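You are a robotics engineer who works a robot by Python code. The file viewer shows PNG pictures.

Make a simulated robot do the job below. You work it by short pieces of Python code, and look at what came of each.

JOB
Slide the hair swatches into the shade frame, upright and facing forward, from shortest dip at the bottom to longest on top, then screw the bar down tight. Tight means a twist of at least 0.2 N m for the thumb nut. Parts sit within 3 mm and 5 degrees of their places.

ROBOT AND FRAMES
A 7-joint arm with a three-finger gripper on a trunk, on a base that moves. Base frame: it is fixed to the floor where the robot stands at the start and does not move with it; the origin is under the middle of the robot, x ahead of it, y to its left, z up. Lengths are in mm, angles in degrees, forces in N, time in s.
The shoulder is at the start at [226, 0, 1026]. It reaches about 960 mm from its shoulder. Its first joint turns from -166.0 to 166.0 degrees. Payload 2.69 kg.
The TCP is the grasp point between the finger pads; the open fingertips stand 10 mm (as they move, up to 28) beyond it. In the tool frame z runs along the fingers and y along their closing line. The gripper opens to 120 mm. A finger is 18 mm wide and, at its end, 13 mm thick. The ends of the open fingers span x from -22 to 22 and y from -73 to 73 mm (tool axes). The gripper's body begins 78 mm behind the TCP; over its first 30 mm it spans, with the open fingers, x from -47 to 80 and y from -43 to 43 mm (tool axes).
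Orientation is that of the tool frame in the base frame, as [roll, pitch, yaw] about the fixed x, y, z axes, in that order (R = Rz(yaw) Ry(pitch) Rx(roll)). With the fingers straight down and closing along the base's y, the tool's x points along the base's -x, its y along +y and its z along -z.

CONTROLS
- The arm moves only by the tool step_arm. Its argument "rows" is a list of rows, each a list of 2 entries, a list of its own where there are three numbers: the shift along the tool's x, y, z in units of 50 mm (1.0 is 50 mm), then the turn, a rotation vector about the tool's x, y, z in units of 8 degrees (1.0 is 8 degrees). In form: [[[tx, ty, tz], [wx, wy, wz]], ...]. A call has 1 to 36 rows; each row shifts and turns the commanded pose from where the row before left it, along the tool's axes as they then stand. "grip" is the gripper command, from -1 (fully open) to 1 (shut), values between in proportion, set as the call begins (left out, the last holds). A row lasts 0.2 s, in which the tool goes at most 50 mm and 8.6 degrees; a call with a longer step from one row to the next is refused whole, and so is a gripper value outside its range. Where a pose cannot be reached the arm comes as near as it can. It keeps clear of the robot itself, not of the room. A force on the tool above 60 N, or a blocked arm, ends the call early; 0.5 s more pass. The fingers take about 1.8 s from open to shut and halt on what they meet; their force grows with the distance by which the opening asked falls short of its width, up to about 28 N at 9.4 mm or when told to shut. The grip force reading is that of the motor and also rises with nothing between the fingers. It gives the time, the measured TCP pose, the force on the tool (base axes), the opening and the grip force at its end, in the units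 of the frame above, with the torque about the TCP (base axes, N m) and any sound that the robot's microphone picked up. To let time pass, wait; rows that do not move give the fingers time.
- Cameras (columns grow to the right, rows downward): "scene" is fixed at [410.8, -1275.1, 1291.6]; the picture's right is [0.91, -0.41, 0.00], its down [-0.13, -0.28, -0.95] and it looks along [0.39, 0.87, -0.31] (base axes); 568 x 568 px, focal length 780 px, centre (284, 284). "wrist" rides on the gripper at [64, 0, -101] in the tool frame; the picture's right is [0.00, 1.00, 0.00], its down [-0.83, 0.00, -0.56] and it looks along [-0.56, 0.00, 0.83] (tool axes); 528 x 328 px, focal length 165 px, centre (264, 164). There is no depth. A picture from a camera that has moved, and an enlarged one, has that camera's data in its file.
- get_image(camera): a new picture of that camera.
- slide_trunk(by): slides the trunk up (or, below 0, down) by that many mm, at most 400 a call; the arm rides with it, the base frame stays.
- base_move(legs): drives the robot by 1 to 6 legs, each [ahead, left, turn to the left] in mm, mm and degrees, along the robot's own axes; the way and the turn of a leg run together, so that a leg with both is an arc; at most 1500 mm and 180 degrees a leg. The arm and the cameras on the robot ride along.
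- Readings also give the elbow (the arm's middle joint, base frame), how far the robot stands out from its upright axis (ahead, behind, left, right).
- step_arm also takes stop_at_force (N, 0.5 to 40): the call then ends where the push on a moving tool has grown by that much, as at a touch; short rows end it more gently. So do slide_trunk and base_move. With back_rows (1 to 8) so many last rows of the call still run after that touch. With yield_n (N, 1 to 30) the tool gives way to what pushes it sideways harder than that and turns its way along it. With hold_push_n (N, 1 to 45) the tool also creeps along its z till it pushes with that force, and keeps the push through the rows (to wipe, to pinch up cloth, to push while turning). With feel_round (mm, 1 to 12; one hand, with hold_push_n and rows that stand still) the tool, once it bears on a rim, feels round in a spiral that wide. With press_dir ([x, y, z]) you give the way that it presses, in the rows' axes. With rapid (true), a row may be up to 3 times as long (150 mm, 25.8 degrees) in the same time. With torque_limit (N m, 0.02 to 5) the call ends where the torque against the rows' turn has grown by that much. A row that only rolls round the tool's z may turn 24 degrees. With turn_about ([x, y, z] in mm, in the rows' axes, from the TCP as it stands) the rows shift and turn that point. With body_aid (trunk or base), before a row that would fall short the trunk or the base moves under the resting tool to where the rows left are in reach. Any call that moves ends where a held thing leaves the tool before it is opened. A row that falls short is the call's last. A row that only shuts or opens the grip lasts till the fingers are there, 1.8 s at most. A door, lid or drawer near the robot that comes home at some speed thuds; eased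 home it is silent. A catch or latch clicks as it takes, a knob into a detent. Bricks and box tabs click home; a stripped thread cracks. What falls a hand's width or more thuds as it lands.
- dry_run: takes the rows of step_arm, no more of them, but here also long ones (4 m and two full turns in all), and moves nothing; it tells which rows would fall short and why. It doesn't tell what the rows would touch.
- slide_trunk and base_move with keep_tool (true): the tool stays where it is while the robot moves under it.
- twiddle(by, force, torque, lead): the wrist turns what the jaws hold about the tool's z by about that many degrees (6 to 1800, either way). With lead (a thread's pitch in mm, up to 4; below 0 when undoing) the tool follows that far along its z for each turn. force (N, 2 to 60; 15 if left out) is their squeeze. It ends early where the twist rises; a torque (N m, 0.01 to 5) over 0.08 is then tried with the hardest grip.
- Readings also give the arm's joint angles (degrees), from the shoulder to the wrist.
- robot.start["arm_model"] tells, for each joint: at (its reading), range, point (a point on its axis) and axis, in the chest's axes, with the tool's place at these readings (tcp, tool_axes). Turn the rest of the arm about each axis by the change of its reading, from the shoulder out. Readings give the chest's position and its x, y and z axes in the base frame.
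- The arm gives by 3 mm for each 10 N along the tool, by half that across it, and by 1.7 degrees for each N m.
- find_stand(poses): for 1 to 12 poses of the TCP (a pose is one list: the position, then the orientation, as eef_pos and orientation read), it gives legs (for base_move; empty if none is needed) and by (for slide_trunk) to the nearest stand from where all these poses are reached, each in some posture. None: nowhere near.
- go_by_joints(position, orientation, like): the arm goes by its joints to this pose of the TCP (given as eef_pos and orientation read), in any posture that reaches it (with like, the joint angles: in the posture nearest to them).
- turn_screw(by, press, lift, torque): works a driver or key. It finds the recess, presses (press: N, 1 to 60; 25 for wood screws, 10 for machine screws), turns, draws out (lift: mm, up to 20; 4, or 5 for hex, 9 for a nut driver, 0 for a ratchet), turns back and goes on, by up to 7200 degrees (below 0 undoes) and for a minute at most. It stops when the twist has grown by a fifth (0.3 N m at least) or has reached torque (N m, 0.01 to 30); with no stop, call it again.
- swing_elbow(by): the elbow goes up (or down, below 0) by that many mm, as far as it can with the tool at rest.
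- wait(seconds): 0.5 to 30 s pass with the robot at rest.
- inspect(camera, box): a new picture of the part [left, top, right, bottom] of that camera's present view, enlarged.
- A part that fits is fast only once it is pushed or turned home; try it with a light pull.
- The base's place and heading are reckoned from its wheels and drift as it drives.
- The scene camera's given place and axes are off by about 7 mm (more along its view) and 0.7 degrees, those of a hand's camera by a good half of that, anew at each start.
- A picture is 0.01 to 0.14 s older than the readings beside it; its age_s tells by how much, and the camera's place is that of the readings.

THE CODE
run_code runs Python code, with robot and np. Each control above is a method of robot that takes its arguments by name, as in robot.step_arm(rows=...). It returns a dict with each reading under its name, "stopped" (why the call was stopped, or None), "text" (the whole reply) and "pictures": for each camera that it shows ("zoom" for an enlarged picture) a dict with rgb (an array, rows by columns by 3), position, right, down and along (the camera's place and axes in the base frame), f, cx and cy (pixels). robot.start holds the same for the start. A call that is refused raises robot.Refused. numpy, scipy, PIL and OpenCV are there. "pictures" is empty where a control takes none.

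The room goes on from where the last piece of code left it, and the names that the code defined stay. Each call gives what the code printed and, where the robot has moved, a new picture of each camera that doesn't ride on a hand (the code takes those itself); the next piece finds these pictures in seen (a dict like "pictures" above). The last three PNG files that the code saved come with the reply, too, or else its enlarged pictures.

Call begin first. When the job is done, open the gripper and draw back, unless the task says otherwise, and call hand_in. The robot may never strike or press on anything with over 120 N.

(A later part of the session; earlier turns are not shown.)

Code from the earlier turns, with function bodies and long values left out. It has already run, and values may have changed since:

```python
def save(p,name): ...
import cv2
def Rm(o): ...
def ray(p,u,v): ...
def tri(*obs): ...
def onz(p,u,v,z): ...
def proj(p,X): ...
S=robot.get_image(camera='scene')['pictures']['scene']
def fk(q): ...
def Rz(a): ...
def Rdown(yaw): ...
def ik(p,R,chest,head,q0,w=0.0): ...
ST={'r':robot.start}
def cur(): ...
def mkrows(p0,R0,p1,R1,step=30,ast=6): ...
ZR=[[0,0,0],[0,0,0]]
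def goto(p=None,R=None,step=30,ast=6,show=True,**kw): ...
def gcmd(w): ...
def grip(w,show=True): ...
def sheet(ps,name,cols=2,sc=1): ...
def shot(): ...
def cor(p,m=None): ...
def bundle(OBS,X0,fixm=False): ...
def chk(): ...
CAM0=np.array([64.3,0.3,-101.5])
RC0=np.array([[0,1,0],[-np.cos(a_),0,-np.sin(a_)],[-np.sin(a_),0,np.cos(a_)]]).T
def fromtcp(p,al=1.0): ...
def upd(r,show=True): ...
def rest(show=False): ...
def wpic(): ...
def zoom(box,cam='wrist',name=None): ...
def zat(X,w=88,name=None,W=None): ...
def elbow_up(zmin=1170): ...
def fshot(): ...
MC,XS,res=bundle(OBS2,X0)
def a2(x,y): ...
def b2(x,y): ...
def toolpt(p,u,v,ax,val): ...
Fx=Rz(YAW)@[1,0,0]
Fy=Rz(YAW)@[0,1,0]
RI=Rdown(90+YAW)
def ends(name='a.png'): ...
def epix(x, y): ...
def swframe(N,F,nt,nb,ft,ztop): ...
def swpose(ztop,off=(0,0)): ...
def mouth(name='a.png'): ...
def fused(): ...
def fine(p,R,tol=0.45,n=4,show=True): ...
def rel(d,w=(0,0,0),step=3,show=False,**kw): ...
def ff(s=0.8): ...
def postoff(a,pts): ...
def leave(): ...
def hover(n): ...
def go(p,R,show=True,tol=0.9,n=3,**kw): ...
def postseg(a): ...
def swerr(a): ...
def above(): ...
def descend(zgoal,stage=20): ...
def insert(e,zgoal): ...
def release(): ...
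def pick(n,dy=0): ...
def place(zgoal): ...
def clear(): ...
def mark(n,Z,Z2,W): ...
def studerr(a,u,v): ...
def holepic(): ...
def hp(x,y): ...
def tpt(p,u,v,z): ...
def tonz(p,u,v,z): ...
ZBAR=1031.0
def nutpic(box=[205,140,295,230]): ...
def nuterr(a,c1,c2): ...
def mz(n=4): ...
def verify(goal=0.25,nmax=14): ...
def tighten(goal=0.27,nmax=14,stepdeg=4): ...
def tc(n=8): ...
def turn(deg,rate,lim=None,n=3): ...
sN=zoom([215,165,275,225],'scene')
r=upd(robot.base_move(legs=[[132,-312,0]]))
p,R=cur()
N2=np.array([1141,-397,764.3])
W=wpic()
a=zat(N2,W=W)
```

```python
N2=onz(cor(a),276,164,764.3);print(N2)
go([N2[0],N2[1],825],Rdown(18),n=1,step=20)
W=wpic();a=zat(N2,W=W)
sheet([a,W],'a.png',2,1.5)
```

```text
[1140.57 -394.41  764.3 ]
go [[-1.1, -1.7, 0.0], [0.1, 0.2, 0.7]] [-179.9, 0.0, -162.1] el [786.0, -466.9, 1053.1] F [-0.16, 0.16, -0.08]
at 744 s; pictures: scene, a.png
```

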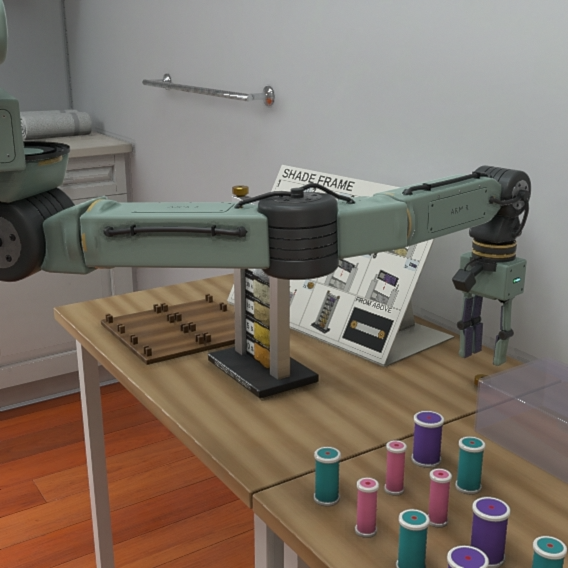

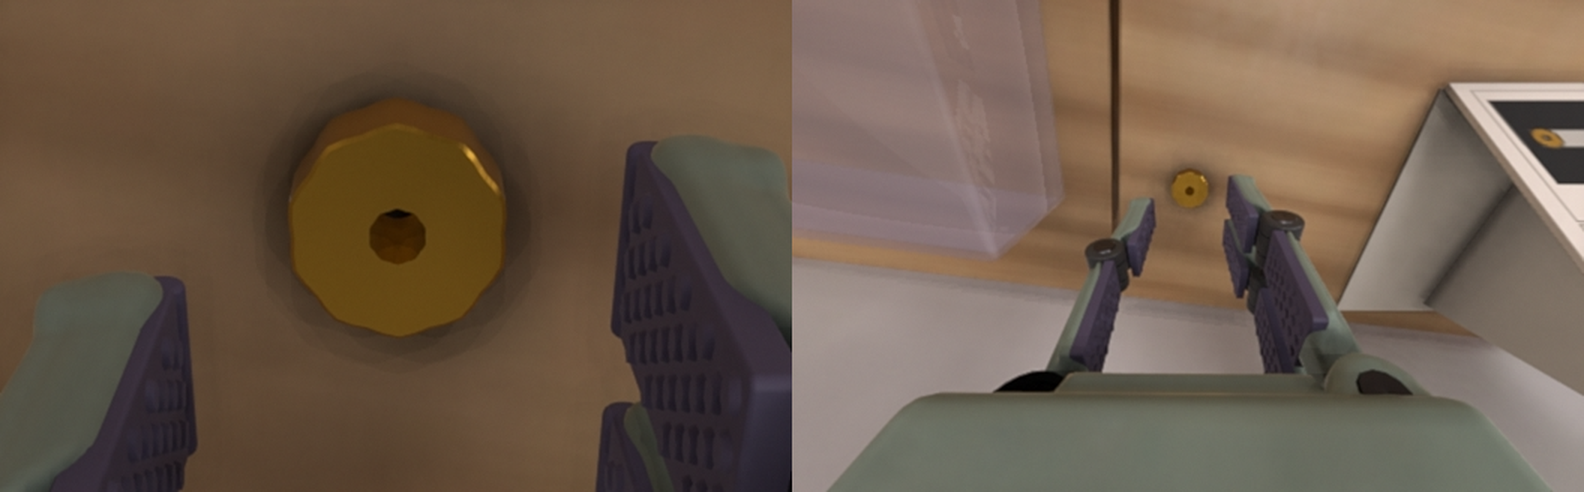

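```python
print(np.linalg.norm(onz(cor(a),397/1.5,124/1.5,764.3)-onz(cor(a),400/1.5,336/1.5,764.3)))
N2=onz(cor(a),397.5/1.5,236/1.5,764.3);print(N2)
RN=Rdown(18.6)
go([N2[0],N2[1],782],RN,n=2,step=6,tol=1.2,stop_at_force=4)
a=zoom([220,115,308,170]);s=zoom([450,340,520,410],'scene')
sheet([a,s],'a.png',2)
```

```text
25.28715111955853
[1139.97 -394.72  764.3 ]
go [[0.8, -0.1, 0.3], [0.7, -0.1, 0.3]] [180.0, -0.3, -161.1] el [786.9, -469.0, 1030.4] F [-0.26, -0.14, 0.05]
at 748 s; pictures: scene, a.png
```

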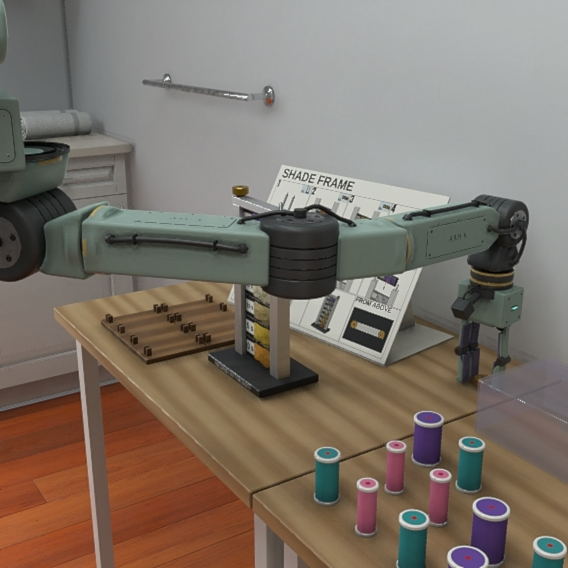

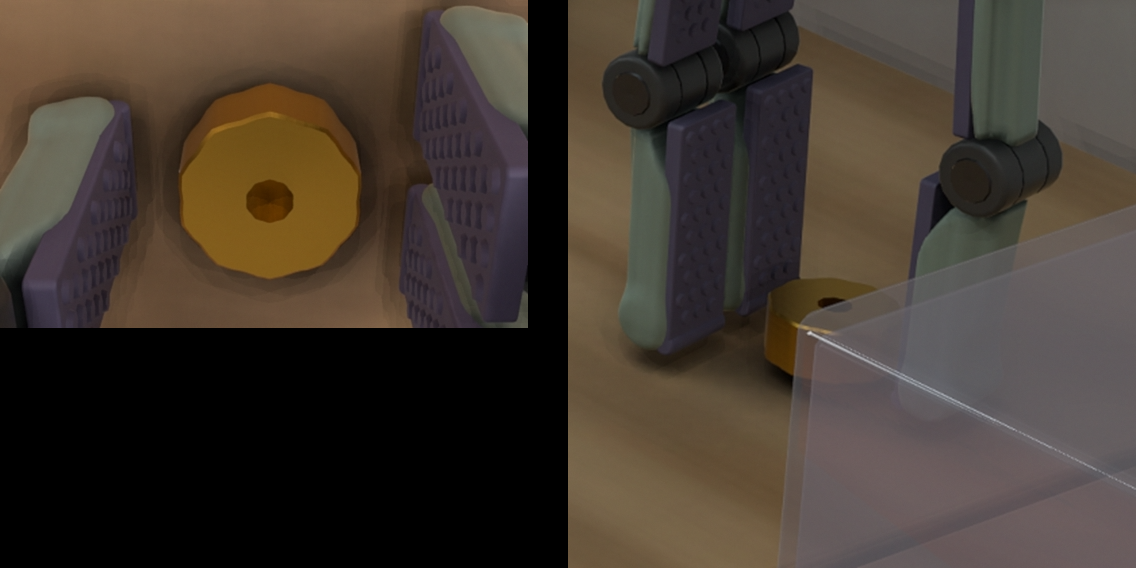

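```python
def nutoff():
    a=zoom([220,115,308,170]);g=cv2.cvtColor(a['rgb'],cv2.COLOR_RGB2HSV)
    sub=cv2.GaussianBlur(g[140:250,220:330,2],(5,5),0).astype(float)
    ring=np.median(sub);m=(sub<0.78*ring).astype(np.uint8)
    n,lab,st,ce=cv2.connectedComponentsWithStats(m);i=1+np.argmax(st[1:,4])
    u,v=220+st[i,0]+st[i,2]/2,140+st[i,1]+st[i,3]/2
    x=tpt(a,u,v,cur()[0][2]-764.3);print('hole',u,v,st[i,2:4],x);return x,a
for i in range(3):
    x,a=nutoff()
    if abs(x[0])<0.6: break
    rel(cur()[1]@[x[0]*0.8,0,0]);rest()
grip(0);rest(True)
zn=cur()[0][2]-764.3;x,a0=nutoff()
rel([0,0,30],step=5,show=True);rest(True)
a=zoom([220,115,308,170])
sheet([a0,a],'a.png',2);print(zn)
```

```text
hole 270.0 200.5 [46 41] [-1.3   0.22 17.4 ]
hole 274.5 192.0 [47 40] [-0.72  0.84 18.8 ]
hole 279.5 191.5 [47 41] [-0.69  1.53 18.9 ]
t 751.7 p [1141.9, -395.4, 781.8] o [179.8, -0.4, -161.2] F [-0.3, 0.4, 0.5] M [-0.02, -0.01, 0.04] w 25.0 ff 27.8 el [789.3, -466.4, 1025.9] stop None
    ['mean force: [-0.2, -0.22, 0.21]']
t 752.2 p [1141.9, -395.4, 781.8] o [179.8, -0.4, -161.2] F [-0.3, 0.7, -0.3] M [-0.01, 0.01, 0.05] w 25.0 ff 28.5 el [789.3, -466.4, 1025.9] stop None
    ['mean force: [-0.27, -0.29, -0.26]']
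hole 272.5 185.5 [47 37] [ 0.95  0.56 17.5 ]
t 753.8 p [1141.6, -395.2, 812.5] o [179.8, -0.3, -161.2] F [-0.3, 0.7, -1.7] M [0.0, 0.03, 0.0] w 25.0 ff 28.3 el [788.9, -463.3, 1047.4] stop None
t 754.3 p [1141.7, -395.1, 812.2] o [179.8, -0.4, -161.2] F [-0.1, -0.7, -0.7] M [-0.01, -0.04, -0.01] w 25.0 ff 28.2 el [788.9, -463.3, 1047.4] stop None
    ['mean force: [0.08, 0.05, -0.7]']
17.5
at 754 s; pictures: scene, a.png
```

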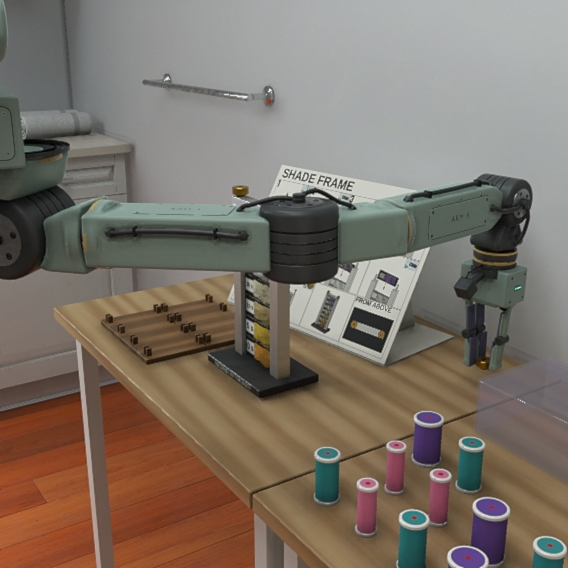

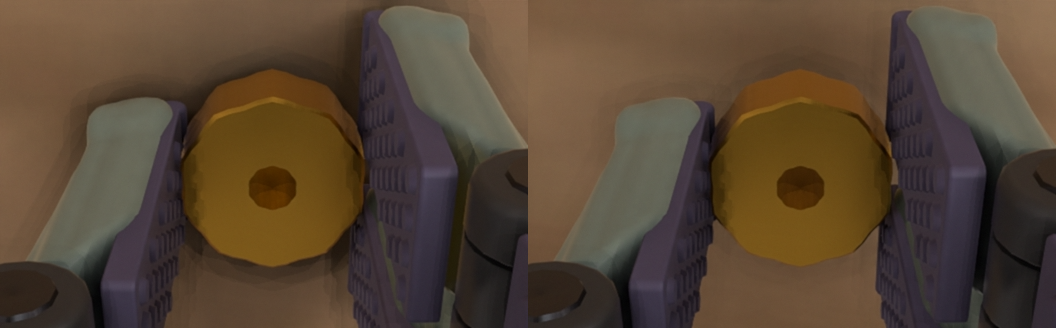

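```python
NT=tpt(a,272.5,187.5,zn);print(NT)
goto([1120,-400,920],RN,show=False)
goto([950,-400,1040],Rdown(40),show=False);elbow_up(1175)
goto([870,-370,1102],Rdown(80),show=False);elbow_up(1175)
S2=XS['s2']-0.6*Fy
go(np.r_[S2[:2],1102]+Fy*16,RI,n=1);print(ST['r']['joint angles'])
b=zoom([220,85,308,140]);print(proj(cor(b),S2));W=wpic()
s=zoom([235,150,325,240],'scene')
sheet([np.vstack([b['rgb'],W['rgb']]),s],'a.png',2)
```

```text
[ 0.65  0.56 17.5 ]
go [[-4.7, 0.1, -1.0], [1.2, -1.4, 2.0]] [-179.8, -0.4, -81.4] el [650.1, -519.3, 1217.8] F [0.18, 0.39, -0.45]
[66.5, 118.4, -58.2, 110.6, 128.7, -105.6, -40.2]
[264.69 162.63]
at 763 s; pictures: scene, a.png
```

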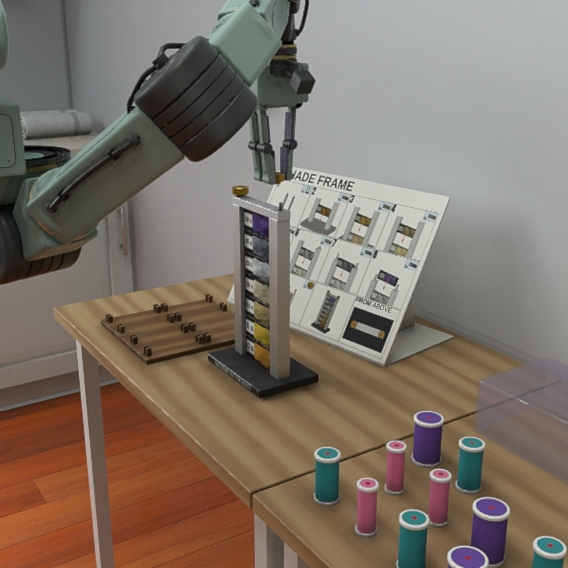

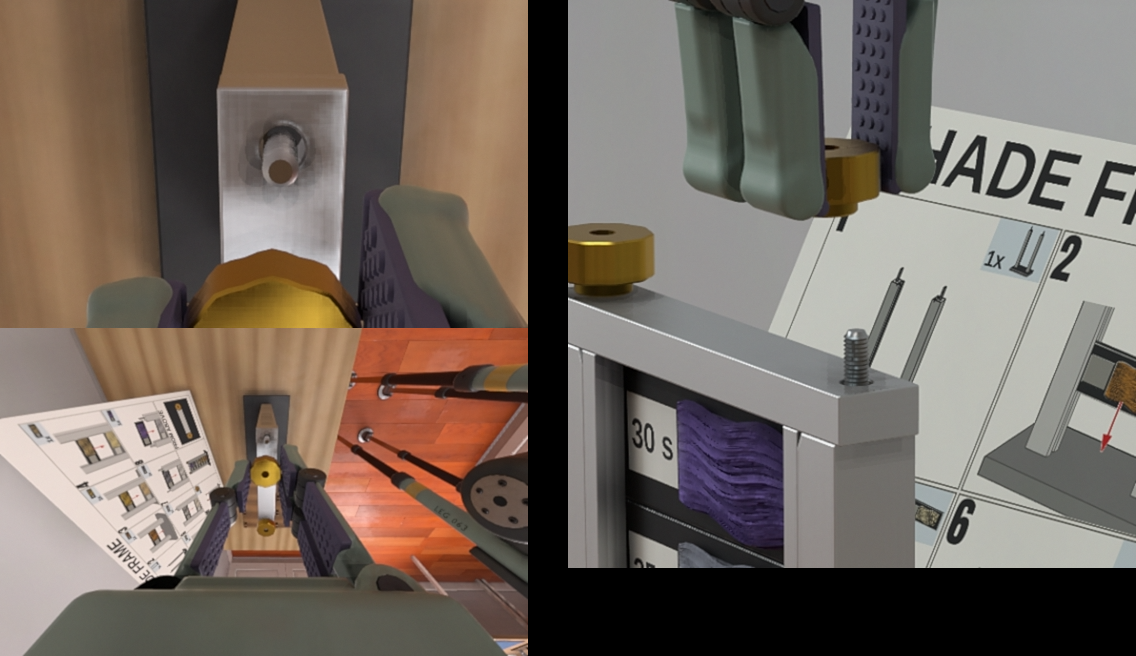

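```python
st=tonz(b,280.5,172,1043.2);e1=tonz(b,218,89,ZBAR);e2=tonz(b,347,89,ZBAR);print(st,S2,np.linalg.norm(e1-e2))
DE=st-(e1+e2)/2;print(DE@Fx,DE@Fy)
go(np.r_[st[:2],1043.2+32+10]-RI@(NT*[1,1,0]),RI,n=1,step=8)
rel([0,0,1043.2+32+3.5-cur()[0][2]]);rest(True)
a=nutpic([245,160,325,240])
```

```text
[ 853.11 -263.46 1043.2 ] [ 855.81 -264.92 1043.4 ] 21.39268920403685
0.2464024316794602 10.180947766414631
go [[0.4, 0.1, 1.2], [1.7, 0.7, -1.5]] [-179.9, 0.2, -81.5] el [644.6, -537.5, 1202.8] F [-0.07, 0.0, -0.92]
t 767.5 p [852.4, -262.1, 1078.5] o [-179.9, 0.2, -81.5] F [0.6, 1.2, -0.3] M [0.01, 0.0, 0.01] w 25.0 ff 28.0 el [642.7, -534.8, 1203.6] stop None
    ['mean force: [0.36, -0.12, -0.75]']
at 767 s; pictures: scene, a.png
```

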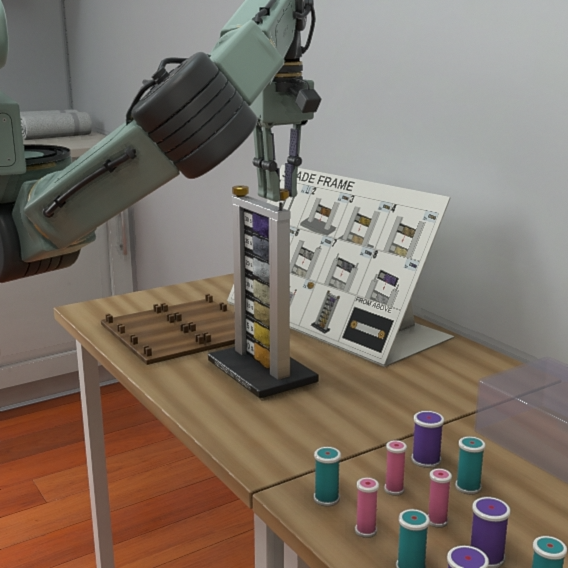

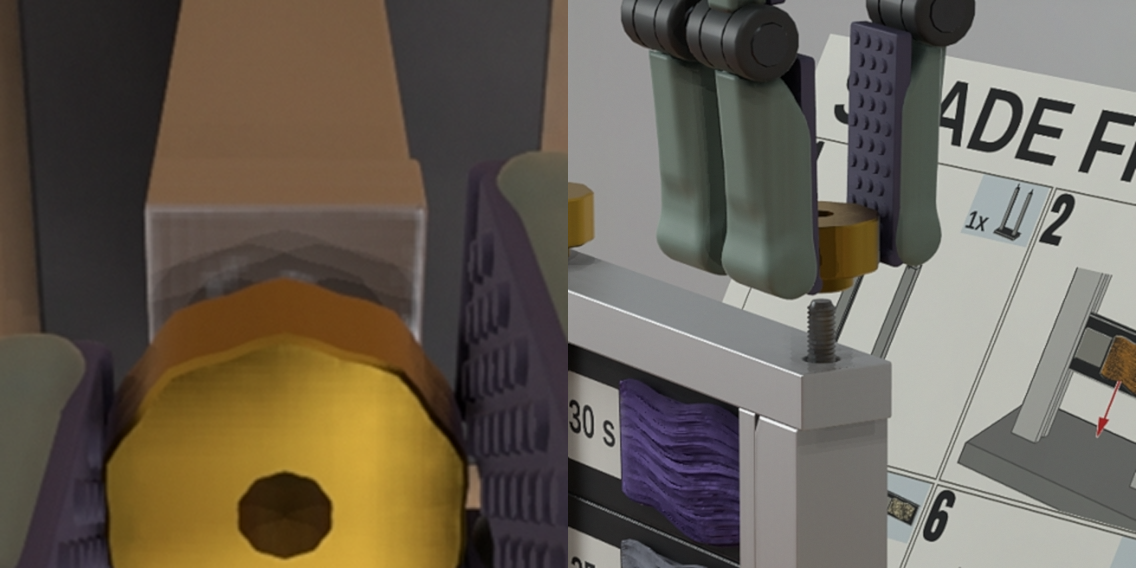

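```python
e=nuterr(a,(145,205),(426,206))
r=rel(-e*0.7+[0,0,-13],step=1,stop_at_force=3,show=True);F=ff()
a=nutpic([245,160,325,240])
```

```text
width 21.777812077125517 nut-stud -0.3252209258266644 1.0190938351057053 gap 3.497011255403777
t 770.5 p [852.4, -264.1, 1068.1] o [-179.9, 0.3, -81.5] F [3.1, 1.4, -1.0] M [0.03, 0.06, 0.02] w 25.0 ff 28.0 el [639.5, -539.4, 1196.5] stop stopped in row 13: the force on the tool changed by as much as was asked; the commanded pose now lies on the row's line, as far along as the tool got
    ["stopped in row 13: the force on the tool changed by as much as was asked; the commanded pose now lies on the row's line, as far along as the tool got"]
p [852.4, -264.2, 1068.1] o [-179.9, 0.4, -81.4] Fframe [ 2.86  2.13 -0.57] M [0.03, 0.06, -0.05]
at 771 s; pictures: scene, a.png
```

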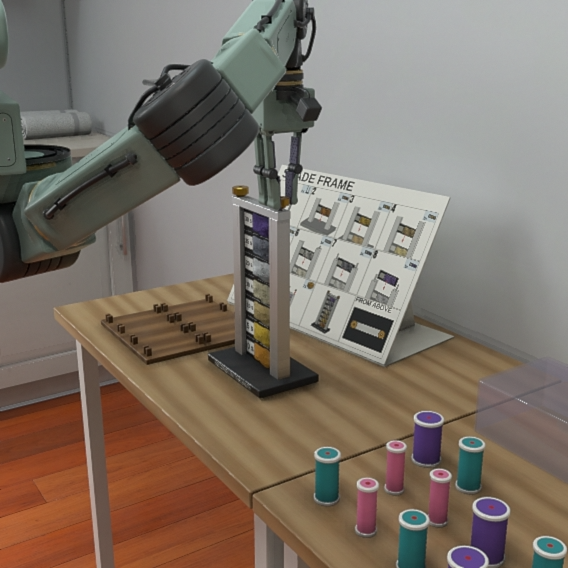

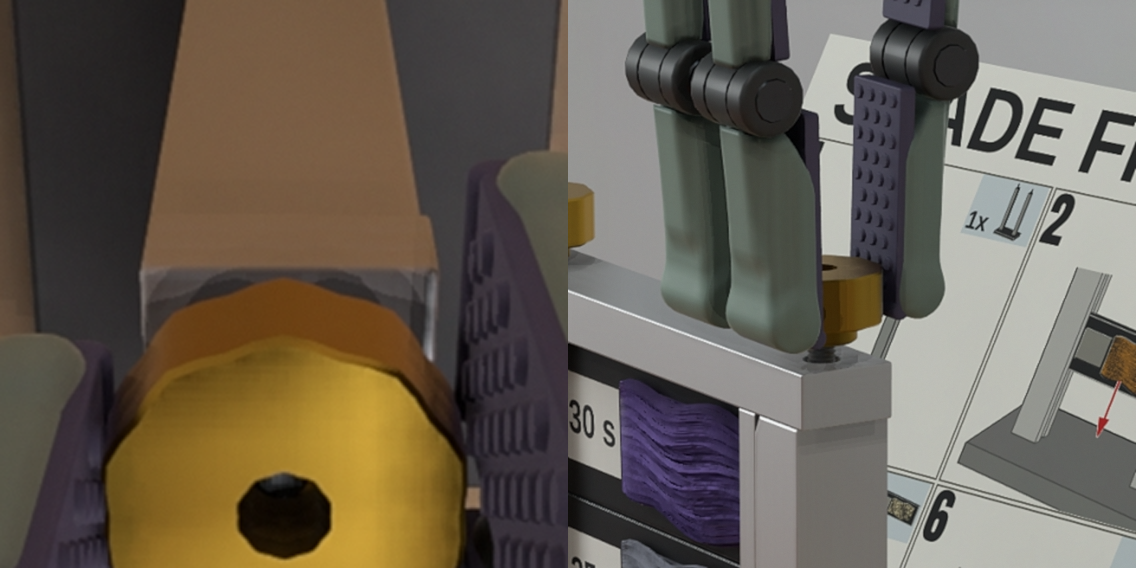

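```python
rel(Fx*1.3+Fy*1.0);F=ff()
r=upd(robot.step_arm(rows=[ZR]*10,hold_push_n=3));F=ff()
s0=zoom([255,175,315,235],'scene')
r=robot.twiddle(by=1260,lead=1,force=15);upd(r);print(r['joint angles'])
rest(True)
s=zoom([255,175,315,235],'scene');sheet([s0,s],'a.png',2)
```

```text
p [852.4, -264.1, 1068.1] o [-179.9, 0.1, -81.6] Fframe [ 1.46 -2.96  0.74] M [0.04, -0.01, 0.04]
t 774.7 p [852.5, -264.0, 1068.1] o [-180.0, 0.0, -81.6] F [0.1, -3.1, 0.9] M [-0.01, 0.0, -0.02] w 25.0 ff 27.9 el [645.5, -539.5, 1196.0] stop None
    ['mean force: [0.72, -2.86, 2.24]']
p [852.5, -264.0, 1068.1] o [-180.0, 0.0, -81.7] Fframe [-0.34 -3.07  1.92] M [-0.04, 0.0, 0.0]
t 835.3 p [853.9, -263.8, 1064.8] o [-180.0, 0.4, -82.0] F [0.5, 0.5, -0.3] M [0.02, -0.01, 0.0] w 37.9 ff 0.0 el [673.7, -545.6, 1154.6] stop None
    ['mean force: [0.16, -0.47, 0.32]', 'fingers rolled: 540.0', 'strokes: 7']
[64.1, 106.7, -56.8, 115.2, 121.4, -110.3, -35.5]
t 835.9 p [853.9, -263.8, 1064.9] o [-180.0, 0.4, -82.0] F [-0.4, 0.3, 0.8] M [0.05, 0.01, -0.02] w 37.9 ff 0.1 el [673.7, -545.6, 1154.6] stop None
    ['mean force: [-0.11, 0.15, 0.23]']
at 836 s; pictures: scene, a.png
```

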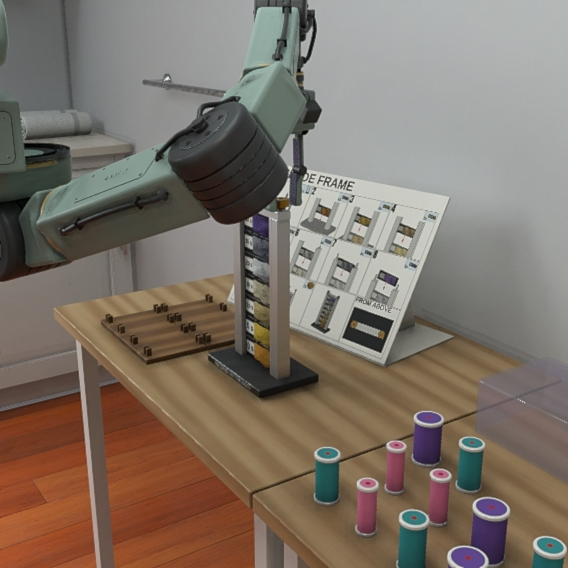

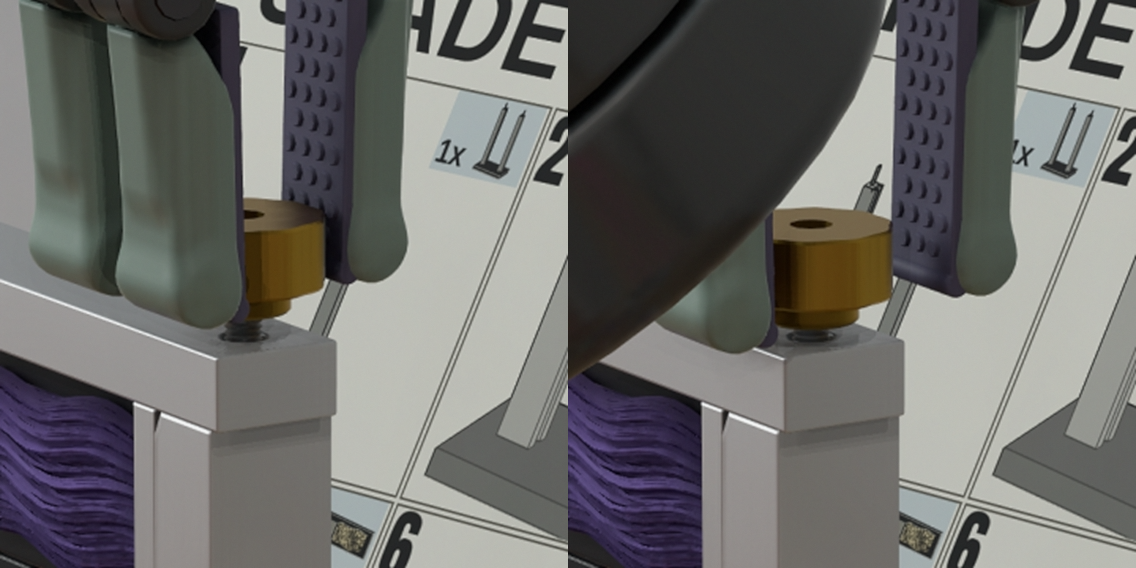

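```python
elbow_up(1190);rel([0,0,1.3]);rest(True)
tot=540
while tot<1300:
    r=robot.twiddle(by=1332-tot,lead=1,force=15);upd(r);tot+=r['fingers rolled']
    if r['stopped']: break
    elbow_up(1190)
print(tot,ST['r']['joint angles']);rest(True)
s=zoom([255,175,315,235],'scene');a=zoom([220,115,308,170]);sheet([a,s],'a.png',2)
```

```text
t 837.6 p [854.2, -263.7, 1065.5] o [179.9, 0.5, -82.2] F [-0.1, -0.5, 0.1] M [0.02, -0.01, -0.03] w 37.9 ff 0.1 el [642.0, -540.5, 1200.2] stop None
    ['mean force: [0.11, -0.22, 0.33]']
t 896.5 p [851.4, -264.5, 1065.8] o [-179.1, -0.1, 12.1] F [0.0, 0.1, -0.2] M [-0.05, -0.02, 0.01] w 37.9 ff 0.1 el [693.0, -543.8, 1125.5] stop None
    ['mean force: [-0.1, 0.14, -0.01]', 'fingers rolled: 446.0', 'strokes: 6']
t 899.5 p [851.0, -264.6, 1066.0] o [-178.9, -0.3, 12.0] F [-2.5, -0.1, 1.3] M [0.0, 0.0, 0.02] w 24.9 ff 27.6 el [637.3, -540.2, 1200.9] stop the wrist has no room to roll
    ['mean force: [-1.44, -0.61, 0.69]', 'fingers rolled: 0.0', 'strokes: 0', 'stopped: the wrist has no room to roll']
986.0 [70.0, 115.5, -60.9, 114.8, 126.7, -101.7, -135.9]
t 900.0 p [851.0, -264.6, 1066.0] o [-178.9, -0.3, 12.0] F [-2.2, -1.3, 0.0] M [0.01, 0.07, -0.02] w 24.9 ff 28.0 el [637.3, -540.2, 1200.9] stop None
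    ['mean force: [-1.12, -0.49, 0.81]']
at 900 s; pictures: scene, a.png
```

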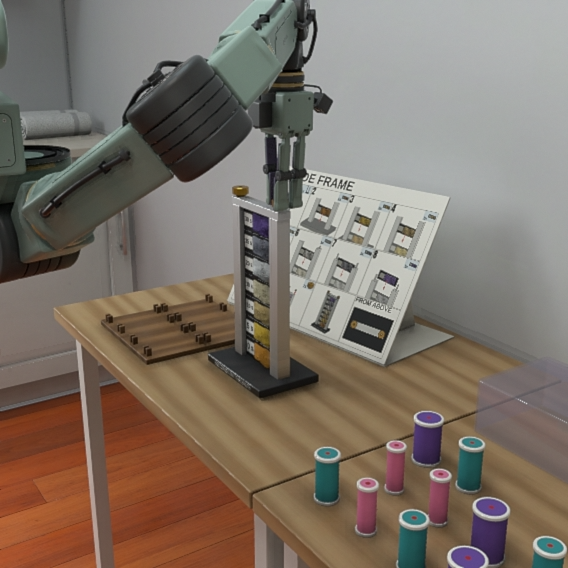

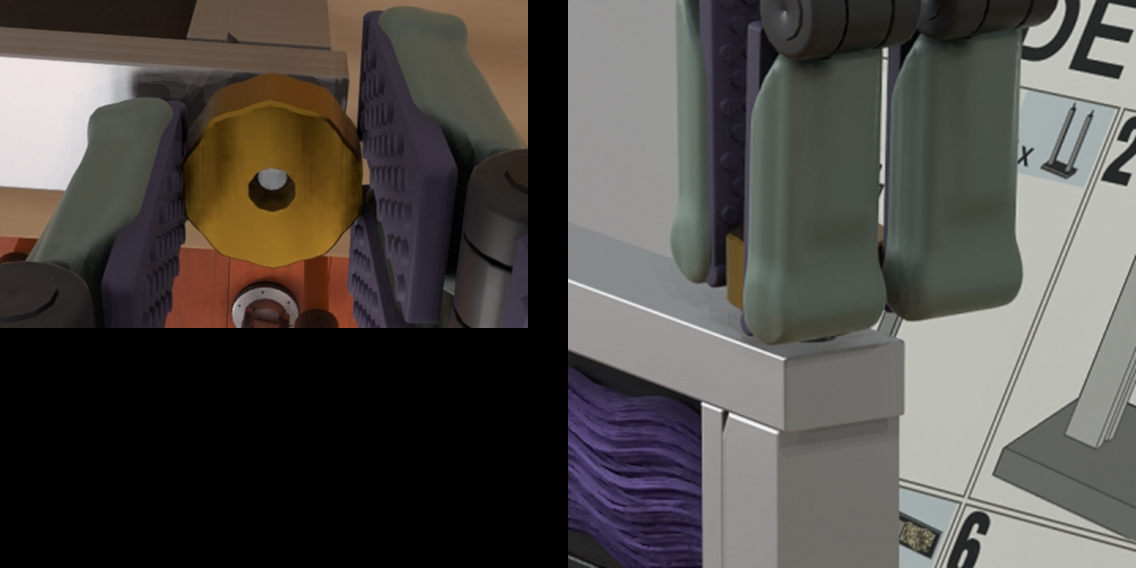

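```python
grip(38)
r=rel([0,0,0.0]);print(r['text'])
p,R=cur();print(robot.dry_run(rows=[[[0,0,0],[0,0,2]]]*18)['text'])
print(robot.dry_run(rows=[[[0,0,0],[0,0,-1]]]*8)['text'])
```

```text
t 900.5 p [851.1, -264.6, 1066.0] o [-178.8, -0.3, 12.0] F [0.5, -0.8, 0.4] M [0.0, -0.01, -0.01] w 37.9 ff 0.1 el [637.3, -540.2, 1200.9] stop None
    ['mean force: [-0.02, -0.35, 0.08]']
time: 900.8
eef_pos: [851.0, -264.6, 1065.9]
orientation: [-178.9, -0.3, 12.0]
contact_force: [-0.1, -0.2, -0.2]
mean force: [0.0, -0.24, 0.31]
moment: [0.0, 0.0, 0.02]
grip_width: 37.9
finger_force: 0.1
joint angles: [70.0, 115.4, -60.8, 114.8, 126.7, -101.8, -135.9]
elbow: [637.3, -540.2, 1200.9]
joints allow a turn about the tool's z of: [10.0, -40.0]
trunk travel left (down, up): [-608.0, 5.0]
robot x, y, heading: [267.1, -253.3, 0.3]
stands out: [670.0, 306.0, 306.0, 361.0]
chest position: [396.4, -255.0, 1032.6]
chest axes: [[1.0, 0.0069, 0.0], [-0.0069, 1.0, 0.0], [0.0, 0.0, 1.0]]
every row is in reach
would fall short: row 7, 8 (row 7: joint 6, 7 at its end (1 is at the shoulder); short by 2.0 mm and 8.0 degrees; another posture of the arm reaches the last pose; with body_aid the robot looks for a place from which the rows are in reach)
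at 901 s; pictures: scene
```

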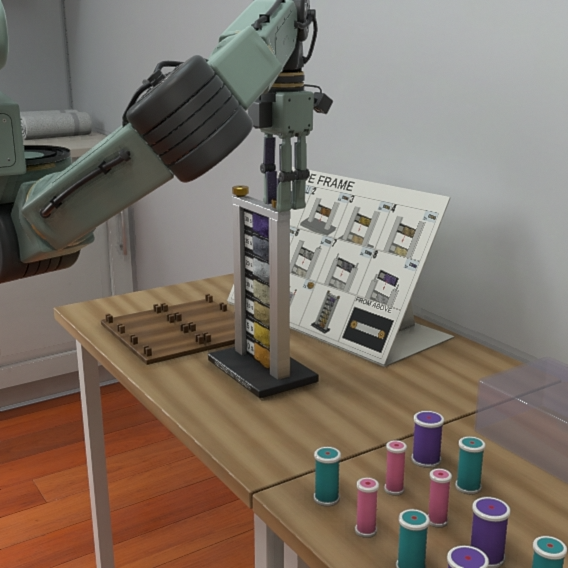

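```python
p,R=cur();yaw=ST['r']['orientation'][2]-180
go([852.3,-264.0,1065.2],Rdown(yaw),n=2,tol=1.0)
def stroke(deg,rate=10,lim=0.12):
    k=int(round(deg/rate));y0=ST['r']['orientation'][2]
    r=upd(robot.step_arm(rows=[[[0,0,deg/360/k/50],[0,0,deg/k/8]]]*k,torque_limit=lim));return r
def back(deg):
    k=int(round(deg/18));return upd(robot.step_arm(rows=[[[0,0,0],[0,0,-deg/k/8]]]*k),False)
for i in range(2):
    grip(19);r=stroke(144,9);tot+=144;rest(True)
    if r['stopped']: break
    grip(38,False);back(144);elbow_up(1170);rest(True)
print(tot,ST['r']['joint angles'])
s=zoom([255,175,315,235],'scene');a=zoom([220,115,308,170]);sheet([a,s],'a.png',2)
```

```text
go [[-2.7, -0.7, -1.5], [-0.1, 0.9, 1.9], [-0.4, 0.6, 2.6]] [-179.9, 0.1, 12.0] el [634.5, -540.3, 1200.7] F [-0.03, -0.26, 0.38]
t 904.6 p [852.6, -264.2, 1062.5] o [-179.8, 0.1, 12.1] F [0.3, 1.0, 0.3] M [0.04, -0.01, -0.01] w 25.0 ff 15.0 el [634.5, -540.3, 1200.7] stop None
    ['mean force: [-0.15, 0.06, 0.05]']
t 908.3 p [852.8, -263.7, 1063.8] o [-179.9, 0.2, -132.0] F [4.0, 4.3, 0.3] M [0.12, -0.14, 0.03] w 25.0 ff 15.2 el [639.1, -540.6, 1197.1] stop None
t 908.9 p [852.5, -263.7, 1063.9] o [-179.8, 0.1, -132.1] F [3.2, 4.8, 0.4] M [0.13, -0.17, 0.03] w 25.0 ff 14.9 el [639.0, -541.2, 1198.0] stop None
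    ['mean force: [3.8, 5.0, 0.22]']
t 913.5 p [851.6, -265.6, 1063.1] o [180.0, 0.0, 11.8] F [0.0, -0.6, 0.0] M [-0.04, -0.02, -0.03] w 38.5 ff 0.0 el [642.4, -539.9, 1197.6] stop None
    ['mean force: [-0.16, -0.41, 0.04]']
t 914.3 p [852.4, -263.9, 1063.0] o [180.0, 0.0, 11.9] F [0.2, 0.9, 0.2] M [0.07, 0.02, 0.02] w 24.7 ff 13.8 el [642.4, -539.9, 1197.6] stop None
    ['mean force: [-0.33, 0.28, -0.33]']
t 917.9 p [853.0, -263.9, 1063.8] o [-179.9, 0.3, -132.2] F [1.3, 2.7, -1.1] M [0.05, -0.05, 0.04] w 24.7 ff 13.6 el [635.8, -537.3, 1204.6] stop None
t 918.4 p [853.0, -263.9, 1063.8] o [-179.8, 0.3, -132.3] F [1.6, 1.7, -0.6] M [0.05, -0.08, 0.02] w 24.7 ff 13.8 el [635.8, -537.3, 1204.6] stop None
    ['mean force: [1.37, 2.46, -0.08]']
t 922.2 p [853.0, -263.9, 1062.8] o [180.0, 0.0, 12.0] F [-0.2, 0.5, -0.1] M [-0.01, 0.01, 0.01] w 38.2 ff 0.0 el [645.4, -540.9, 1192.6] stop None
    ['mean force: [0.38, 0.25, 0.05]']
1274.0 [68.4, 114.0, -60.3, 115.0, 125.2, -103.8, -134.1]
at 922 s; pictures: scene, a.png
```

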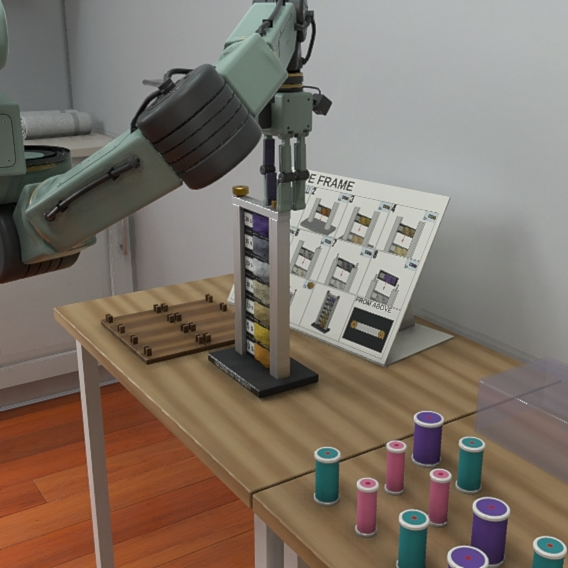

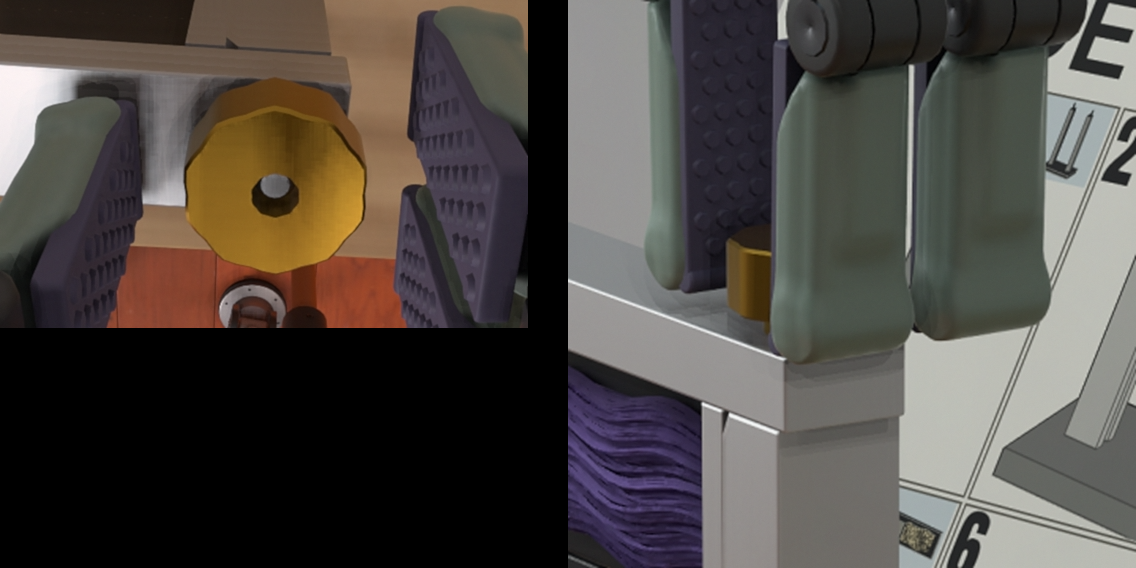

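```python
grip(0);acc=0
def relieve():
    F=np.array(ST['r']['mean force']);c=np.where(np.abs(F[:2])>2.0,np.clip(0.25*F[:2],-1,1),0)
    if c.any(): rel([c[0],c[1],0]);rest()
for i in range(16):
    y0=ST['r']['orientation'][2]
    r=robot.step_arm(rows=[[[0,0,2/360/50],[0,0,2/8]]]*7,torque_limit=0.12);upd(r,False);md=r['moment'][2];m=mz(2)
    d=-((ST['r']['orientation'][2]-y0+180)%360-180);acc+=d
    print(round(tot+acc),'end',md,'rest',round(m,3),'F',ST['r']['mean force'],'q7',ST['r']['joint angles'][6])
    if r['stopped'] or m>0.07: break
    relieve()
tot+=acc
s=zoom([255,175,315,235],'scene');a=zoom([220,115,308,170]);sheet([a,s],'a.png',2)
```

```text
t 923.2 p [853.0, -264.2, 1062.7] o [180.0, 0.0, 12.0] F [0.0, -1.1, 1.3] M [0.0, 0.01, 0.0] w 24.9 ff 28.2 el [645.4, -540.9, 1192.6] stop None
    ['mean force: [0.25, -0.5, -0.05]']
1288 end 0.01 rest -0.005 F [2.06, 2.59, -0.28] q7 -120.2
1302 end 0.01 rest 0.04 F [-1.87, -3.8, -3.78] q7 -107.4
1316 end -0.01 rest -0.025 F [-1.56, 0.17, -3.3] q7 -93.1
1330 end 0.01 rest 0.025 F [3.01, 1.25, -3.01] q7 -79.0
1344 end 0.04 rest 0.005 F [-1.55, 0.62, -6.29] q7 -64.8
1358 end 0.03 rest 0.0 F [-1.48, 0.18, -2.29] q7 -50.6
1372 end -0.01 rest 0.005 F [2.52, -0.89, -2.07] q7 -36.6
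1386 end 0.08 rest -0.005 F [-0.91, 1.34, -2.68] q7 -22.6
1400 end 0.06 rest 0.005 F [-3.06, 0.77, -2.14] q7 -9.7
1414 end 0.02 rest 0.01 F [1.43, -1.46, -4.61] q7 4.8
1428 end 0.06 rest 0.0 F [-0.8, -0.02, -2.02] q7 18.7
1442 end 0.15 rest 0.045 F [-1.9, -0.02, -2.42] q7 32.9
1456 end 0.12 rest 0.045 F [-1.11, 0.15, -2.31] q7 47.0
1470 end 0.17 rest 0.065 F [-3.68, 1.89, -2.38] q7 61.2
    ['stopped in row 3: the torque grew by the amount asked; the commanded pose is now the measured one']
1473 end -0.11 rest -0.04 F [-0.03, -0.13, 0.42] q7 64.1
at 972 s; pictures: scene, a.png
```

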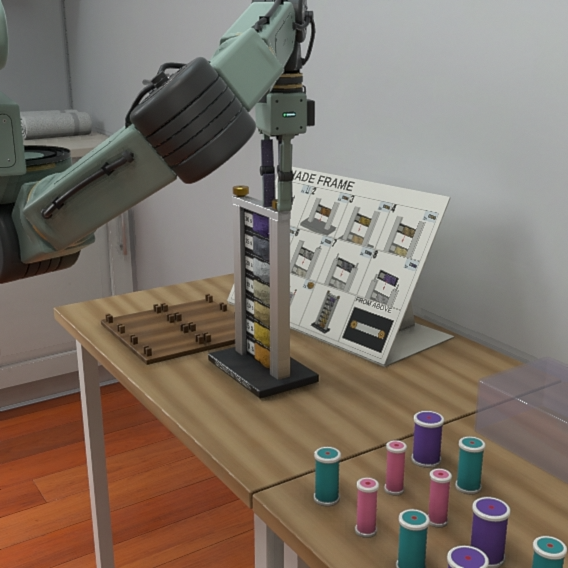

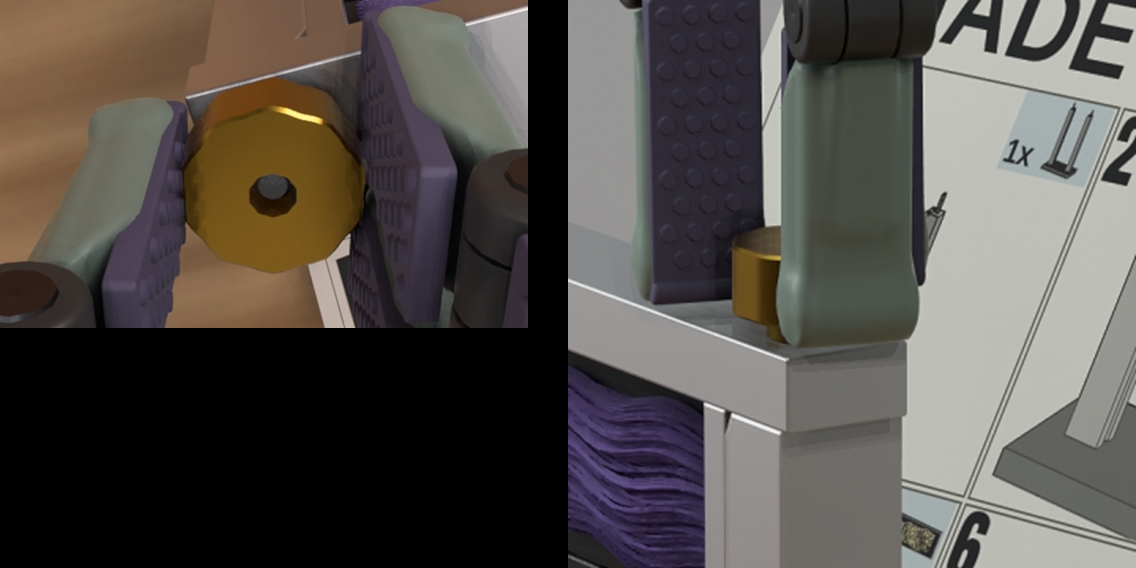

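```python
def steps(n,deg=8,rate=5,lim=0.4,goal=0.22):
    global tot
    for i in range(n):
        y0=ST['r']['orientation'][2];k=int(round(deg/rate/0.2))
        r=robot.step_arm(rows=[[[0,0,0],[0,0,deg/k/8]]]*k,torque_limit=lim);upd(r,False);md=r['moment'][2];o=[]
        for j in range(4): rest();o.append(ST['r']['moment'][2])
        tot+=-((ST['r']['orientation'][2]-y0+180)%360-180)
        print(round(tot),'end',md,'rest',o,round(np.mean(o),3),'F',ST['r']['mean force'],'q7',ST['r']['joint angles'][6],'w',ST['r']['grip_width'])
        if r['stopped'] or np.mean(o)>goal or ST['r']['joint angles'][6]>155: break
        relieve()
steps(10)
s=zoom([255,175,315,235],'scene');a=zoom([220,115,308,170]);sheet([a,s],'a.png',2)
```

```text
1481 end 0.19 rest [0.12, 0.06, 0.06, 0.05] 0.072 F [-0.94, -0.27, -0.24] q7 71.0 w 24.9
1489 end 0.13 rest [0.08, 0.09, 0.05, 0.05] 0.067 F [-0.3, 0.02, -0.26] q7 79.8 w 24.9
1497 end 0.23 rest [0.12, 0.06, 0.07, 0.06] 0.078 F [2.18, -1.09, 0.29] q7 87.6 w 24.9
1505 end 0.18 rest [0.06, 0.05, 0.03, 0.06] 0.05 F [-0.42, -0.1, 3.21] q7 95.8 w 24.9
1513 end 0.24 rest [0.05, 0.05, 0.08, 0.08] 0.065 F [-0.2, 0.73, 3.3] q7 104.8 w 24.9
1521 end 0.29 rest [0.12, 0.09, 0.07, 0.11] 0.098 F [-4.64, 2.2, 0.18] q7 111.3 w 24.9
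1529 end 0.31 rest [0.12, 0.08, 0.06, 0.08] 0.085 F [1.38, -3.32, 0.14] q7 120.6 w 24.9
1537 end 0.15 rest [0.09, 0.13, 0.08, 0.03] 0.082 F [4.09, 2.78, 2.47] q7 127.4 w 24.9
1545 end 0.26 rest [0.1, 0.06, 0.11, 0.05] 0.08 F [-3.44, -1.24, 3.33] q7 136.5 w 24.9
1553 end 0.2 rest [0.12, 0.1, 0.11, 0.08] 0.103 F [-0.06, -0.56, 0.34] q7 143.5 w 24.9
at 1025 s; pictures: scene, a.png
```

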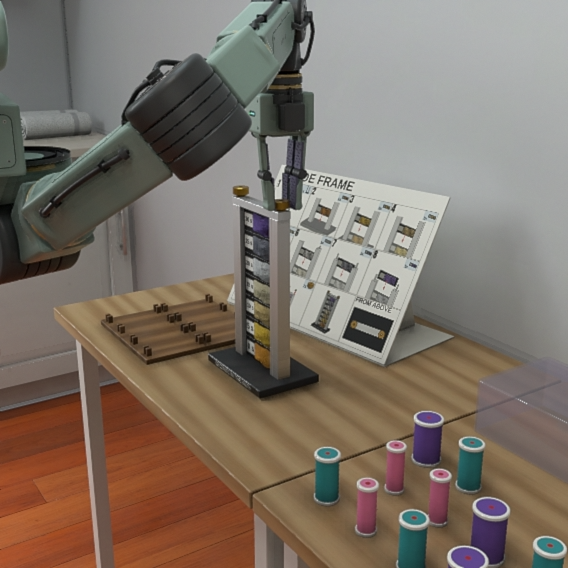

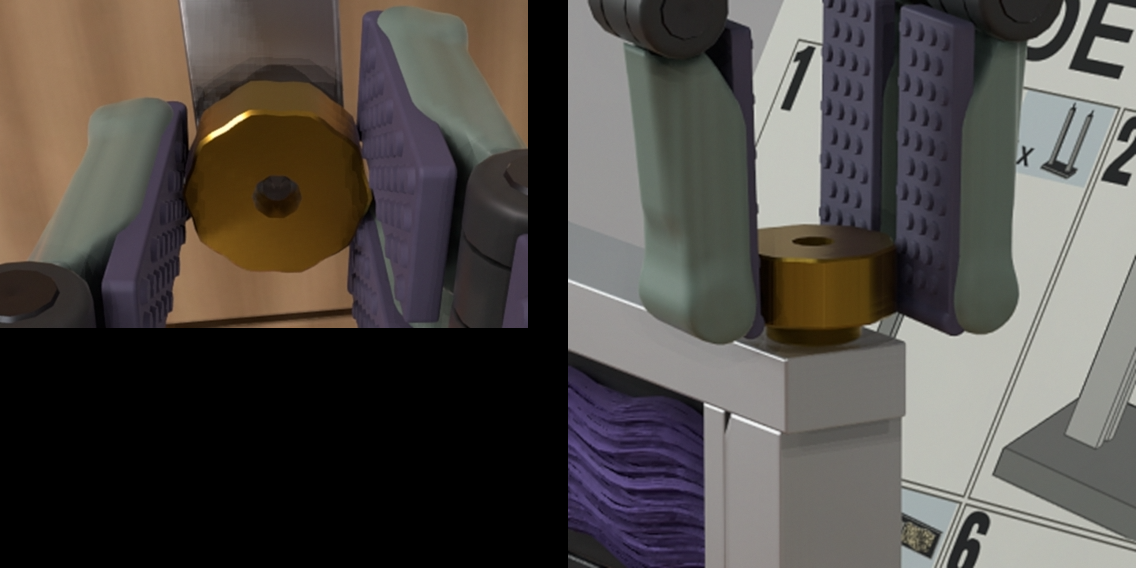

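```python
def nutflat(a,z=18.0,sz=240):
    # top view of the nut's top plane in tool axes (x up, y right)
    q=dict(a);q['position']=CAM0;q['right'],q['down'],q['along']=RC0.T;q=cor(q)
    g=(np.arange(sz)-sz/2+.5)*32/sz;Y,X=np.meshgrid(g,-g)
    d=np.stack([X,Y,np.full_like(X,z)],-1)-q['position'];zz=d@q['along']
    u=q['cx']+q['f']*(d@q['right'])/zz-.5;v=q['cy']+q['f']*(d@q['down'])/zz-.5
    im=cv2.remap(a['rgb'],u.astype(np.float32),v.astype(np.float32),cv2.INTER_CUBIC)
    return (255*(im/255.)**0.75).astype(np.uint8)
def npic(txt=''):
    im=nutflat(zoom([220,115,308,170]));cv2.putText(im,txt,(3,14),0,0.5,(255,255,255),1);return im
grip(38,False);rest();ims=[npic('open before')]
back(162);elbow_up(1170);rest(True);ims.append(npic('open after'))
grip(0);ims.append(npic('0'));y00=ST['r']['orientation'][2]
for i in range(7):
    r=robot.step_arm(rows=[[[0,0,0],[0,0,1/8]]]*4,torque_limit=0.4);upd(r,False);md=r['moment'][2];m=mz(2)
    d=-((ST['r']['orientation'][2]-y00+180)%360-180)
    print(round(d,1),'end',md,'rest',round(m,3),'F',ST['r']['mean force'],'w',ST['r']['grip_width']);ims.append(npic('%.0f'%d))
    if r['stopped']: break
sheet(ims,'a.png',5)
```

```text
t 1029.5 p [851.7, -264.1, 1062.1] o [-179.7, 0.0, -105.1] F [0.4, -0.1, -0.7] M [0.05, 0.03, -0.03] w 37.6 ff 0.1 el [630.8, -539.9, 1209.5] stop None
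    ['mean force: [-0.06, 0.58, -0.43]']
t 1030.2 p [854.7, -265.9, 1062.7] o [-179.6, -0.1, -105.0] F [2.7, -1.1, -0.1] M [-0.01, -0.02, -0.02] w 25.0 ff 28.3 el [630.8, -539.9, 1209.5] stop None
    ['mean force: [1.58, -0.13, 0.3]']
3.8 end 0.28 rest 0.125 F [3.2, -1.64, 0.63] w 25.0
8.0 end 0.3 rest 0.165 F [2.9, -2.11, 0.84] w 25.0
11.8 end 0.32 rest 0.15 F [2.19, -0.84, 0.66] w 25.0
16.1 end 0.33 rest 0.155 F [2.78, -1.05, 0.55] w 25.0
20.0 end 0.25 rest 0.135 F [2.21, -3.98, 2.81] w 25.0
24.2 end 0.29 rest 0.11 F [2.92, -0.98, 2.58] w 25.0
28.0 end 0.17 rest 0.14 F [2.89, -1.41, 0.7] w 25.0
at 1047 s; pictures: scene, a.png
```

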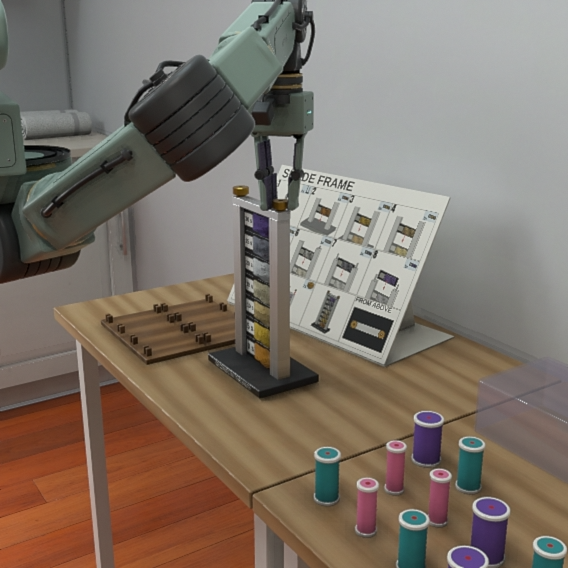

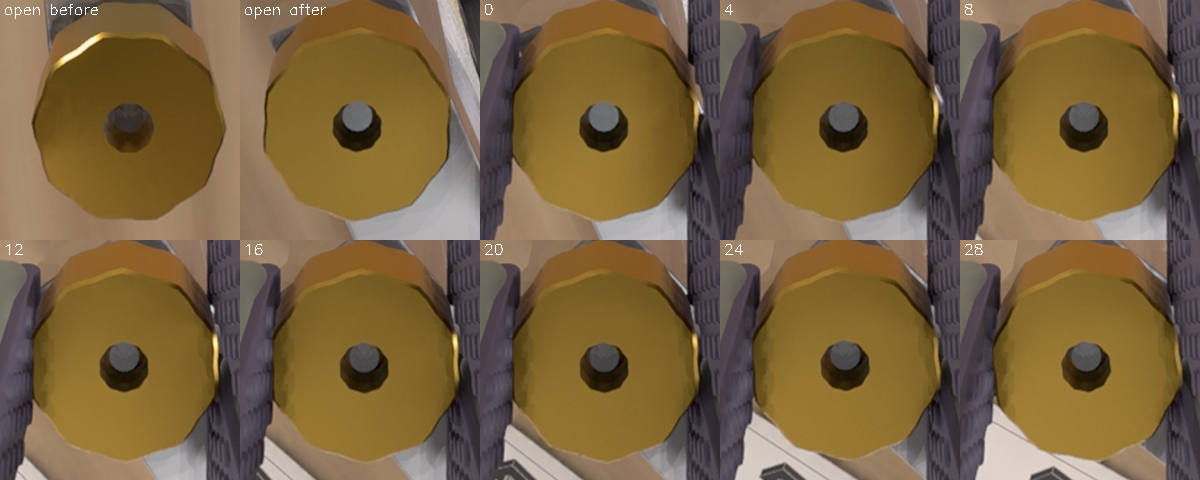

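```python
def nutang(im):
    # angle (deg, clockwise from tool x) of a vertex of the decagon, from its far-side outline
    sz=im.shape[0];f=cv2.GaussianBlur(im.astype(np.float32),(0,0),1.0);c=f[...,0]*0.5+f[...,1]*0.5-f[...,2]
    gx=cv2.Sobel(c,cv2.CV_32F,1,0);gy=cv2.Sobel(c,cv2.CV_32F,0,1);k=sz/32;best=(-1e9,)
    from scipy.ndimage import map_coordinates as mc
    th=np.radians(np.arange(118,243,2.))
    for cx in np.arange(-1.5,1.6,0.25):
        for cy in np.arange(-1.5,1.6,0.25):
            for ap in (11.9,12.15,12.4):
                A=np.arange(-18,18,1.)[:,None];ph=(np.degrees(th)[None]-A)%36-18;rr=ap/np.cos(np.radians(ph));nn=th[None]-np.radians(ph)
                X=sz/2-.5+k*(cx+rr*np.sin(th));Y=sz/2-.5+k*(cy-rr*np.cos(th))
                s=-(mc(gx,[Y,X],order=1)*np.sin(nn)-mc(gy,[Y,X],order=1)*np.cos(nn)).mean(1);i=s.argmax()
                if s[i]>best[0]: best=(s[i],A[i,0],cx,cy,ap)
    return best[1]
print([nutang(i) for i in ims])
grip(38,False);rest();im=npic('open');an=nutang(im);print('vertex at',an,'q7',ST['r']['joint angles'][6])
sheet(ims[-3:]+[im],'a.png',4)
```

```text
[np.float64(-17.0), np.float64(3.0), np.float64(2.0), np.float64(1.0), np.float64(1.0), np.float64(0.0), np.float64(-1.0), np.float64(-1.0), np.float64(-4.0), np.float64(-7.0)]
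vertex at -7.0 q7 9.9
at 1048 s; pictures: scene, a.png
```

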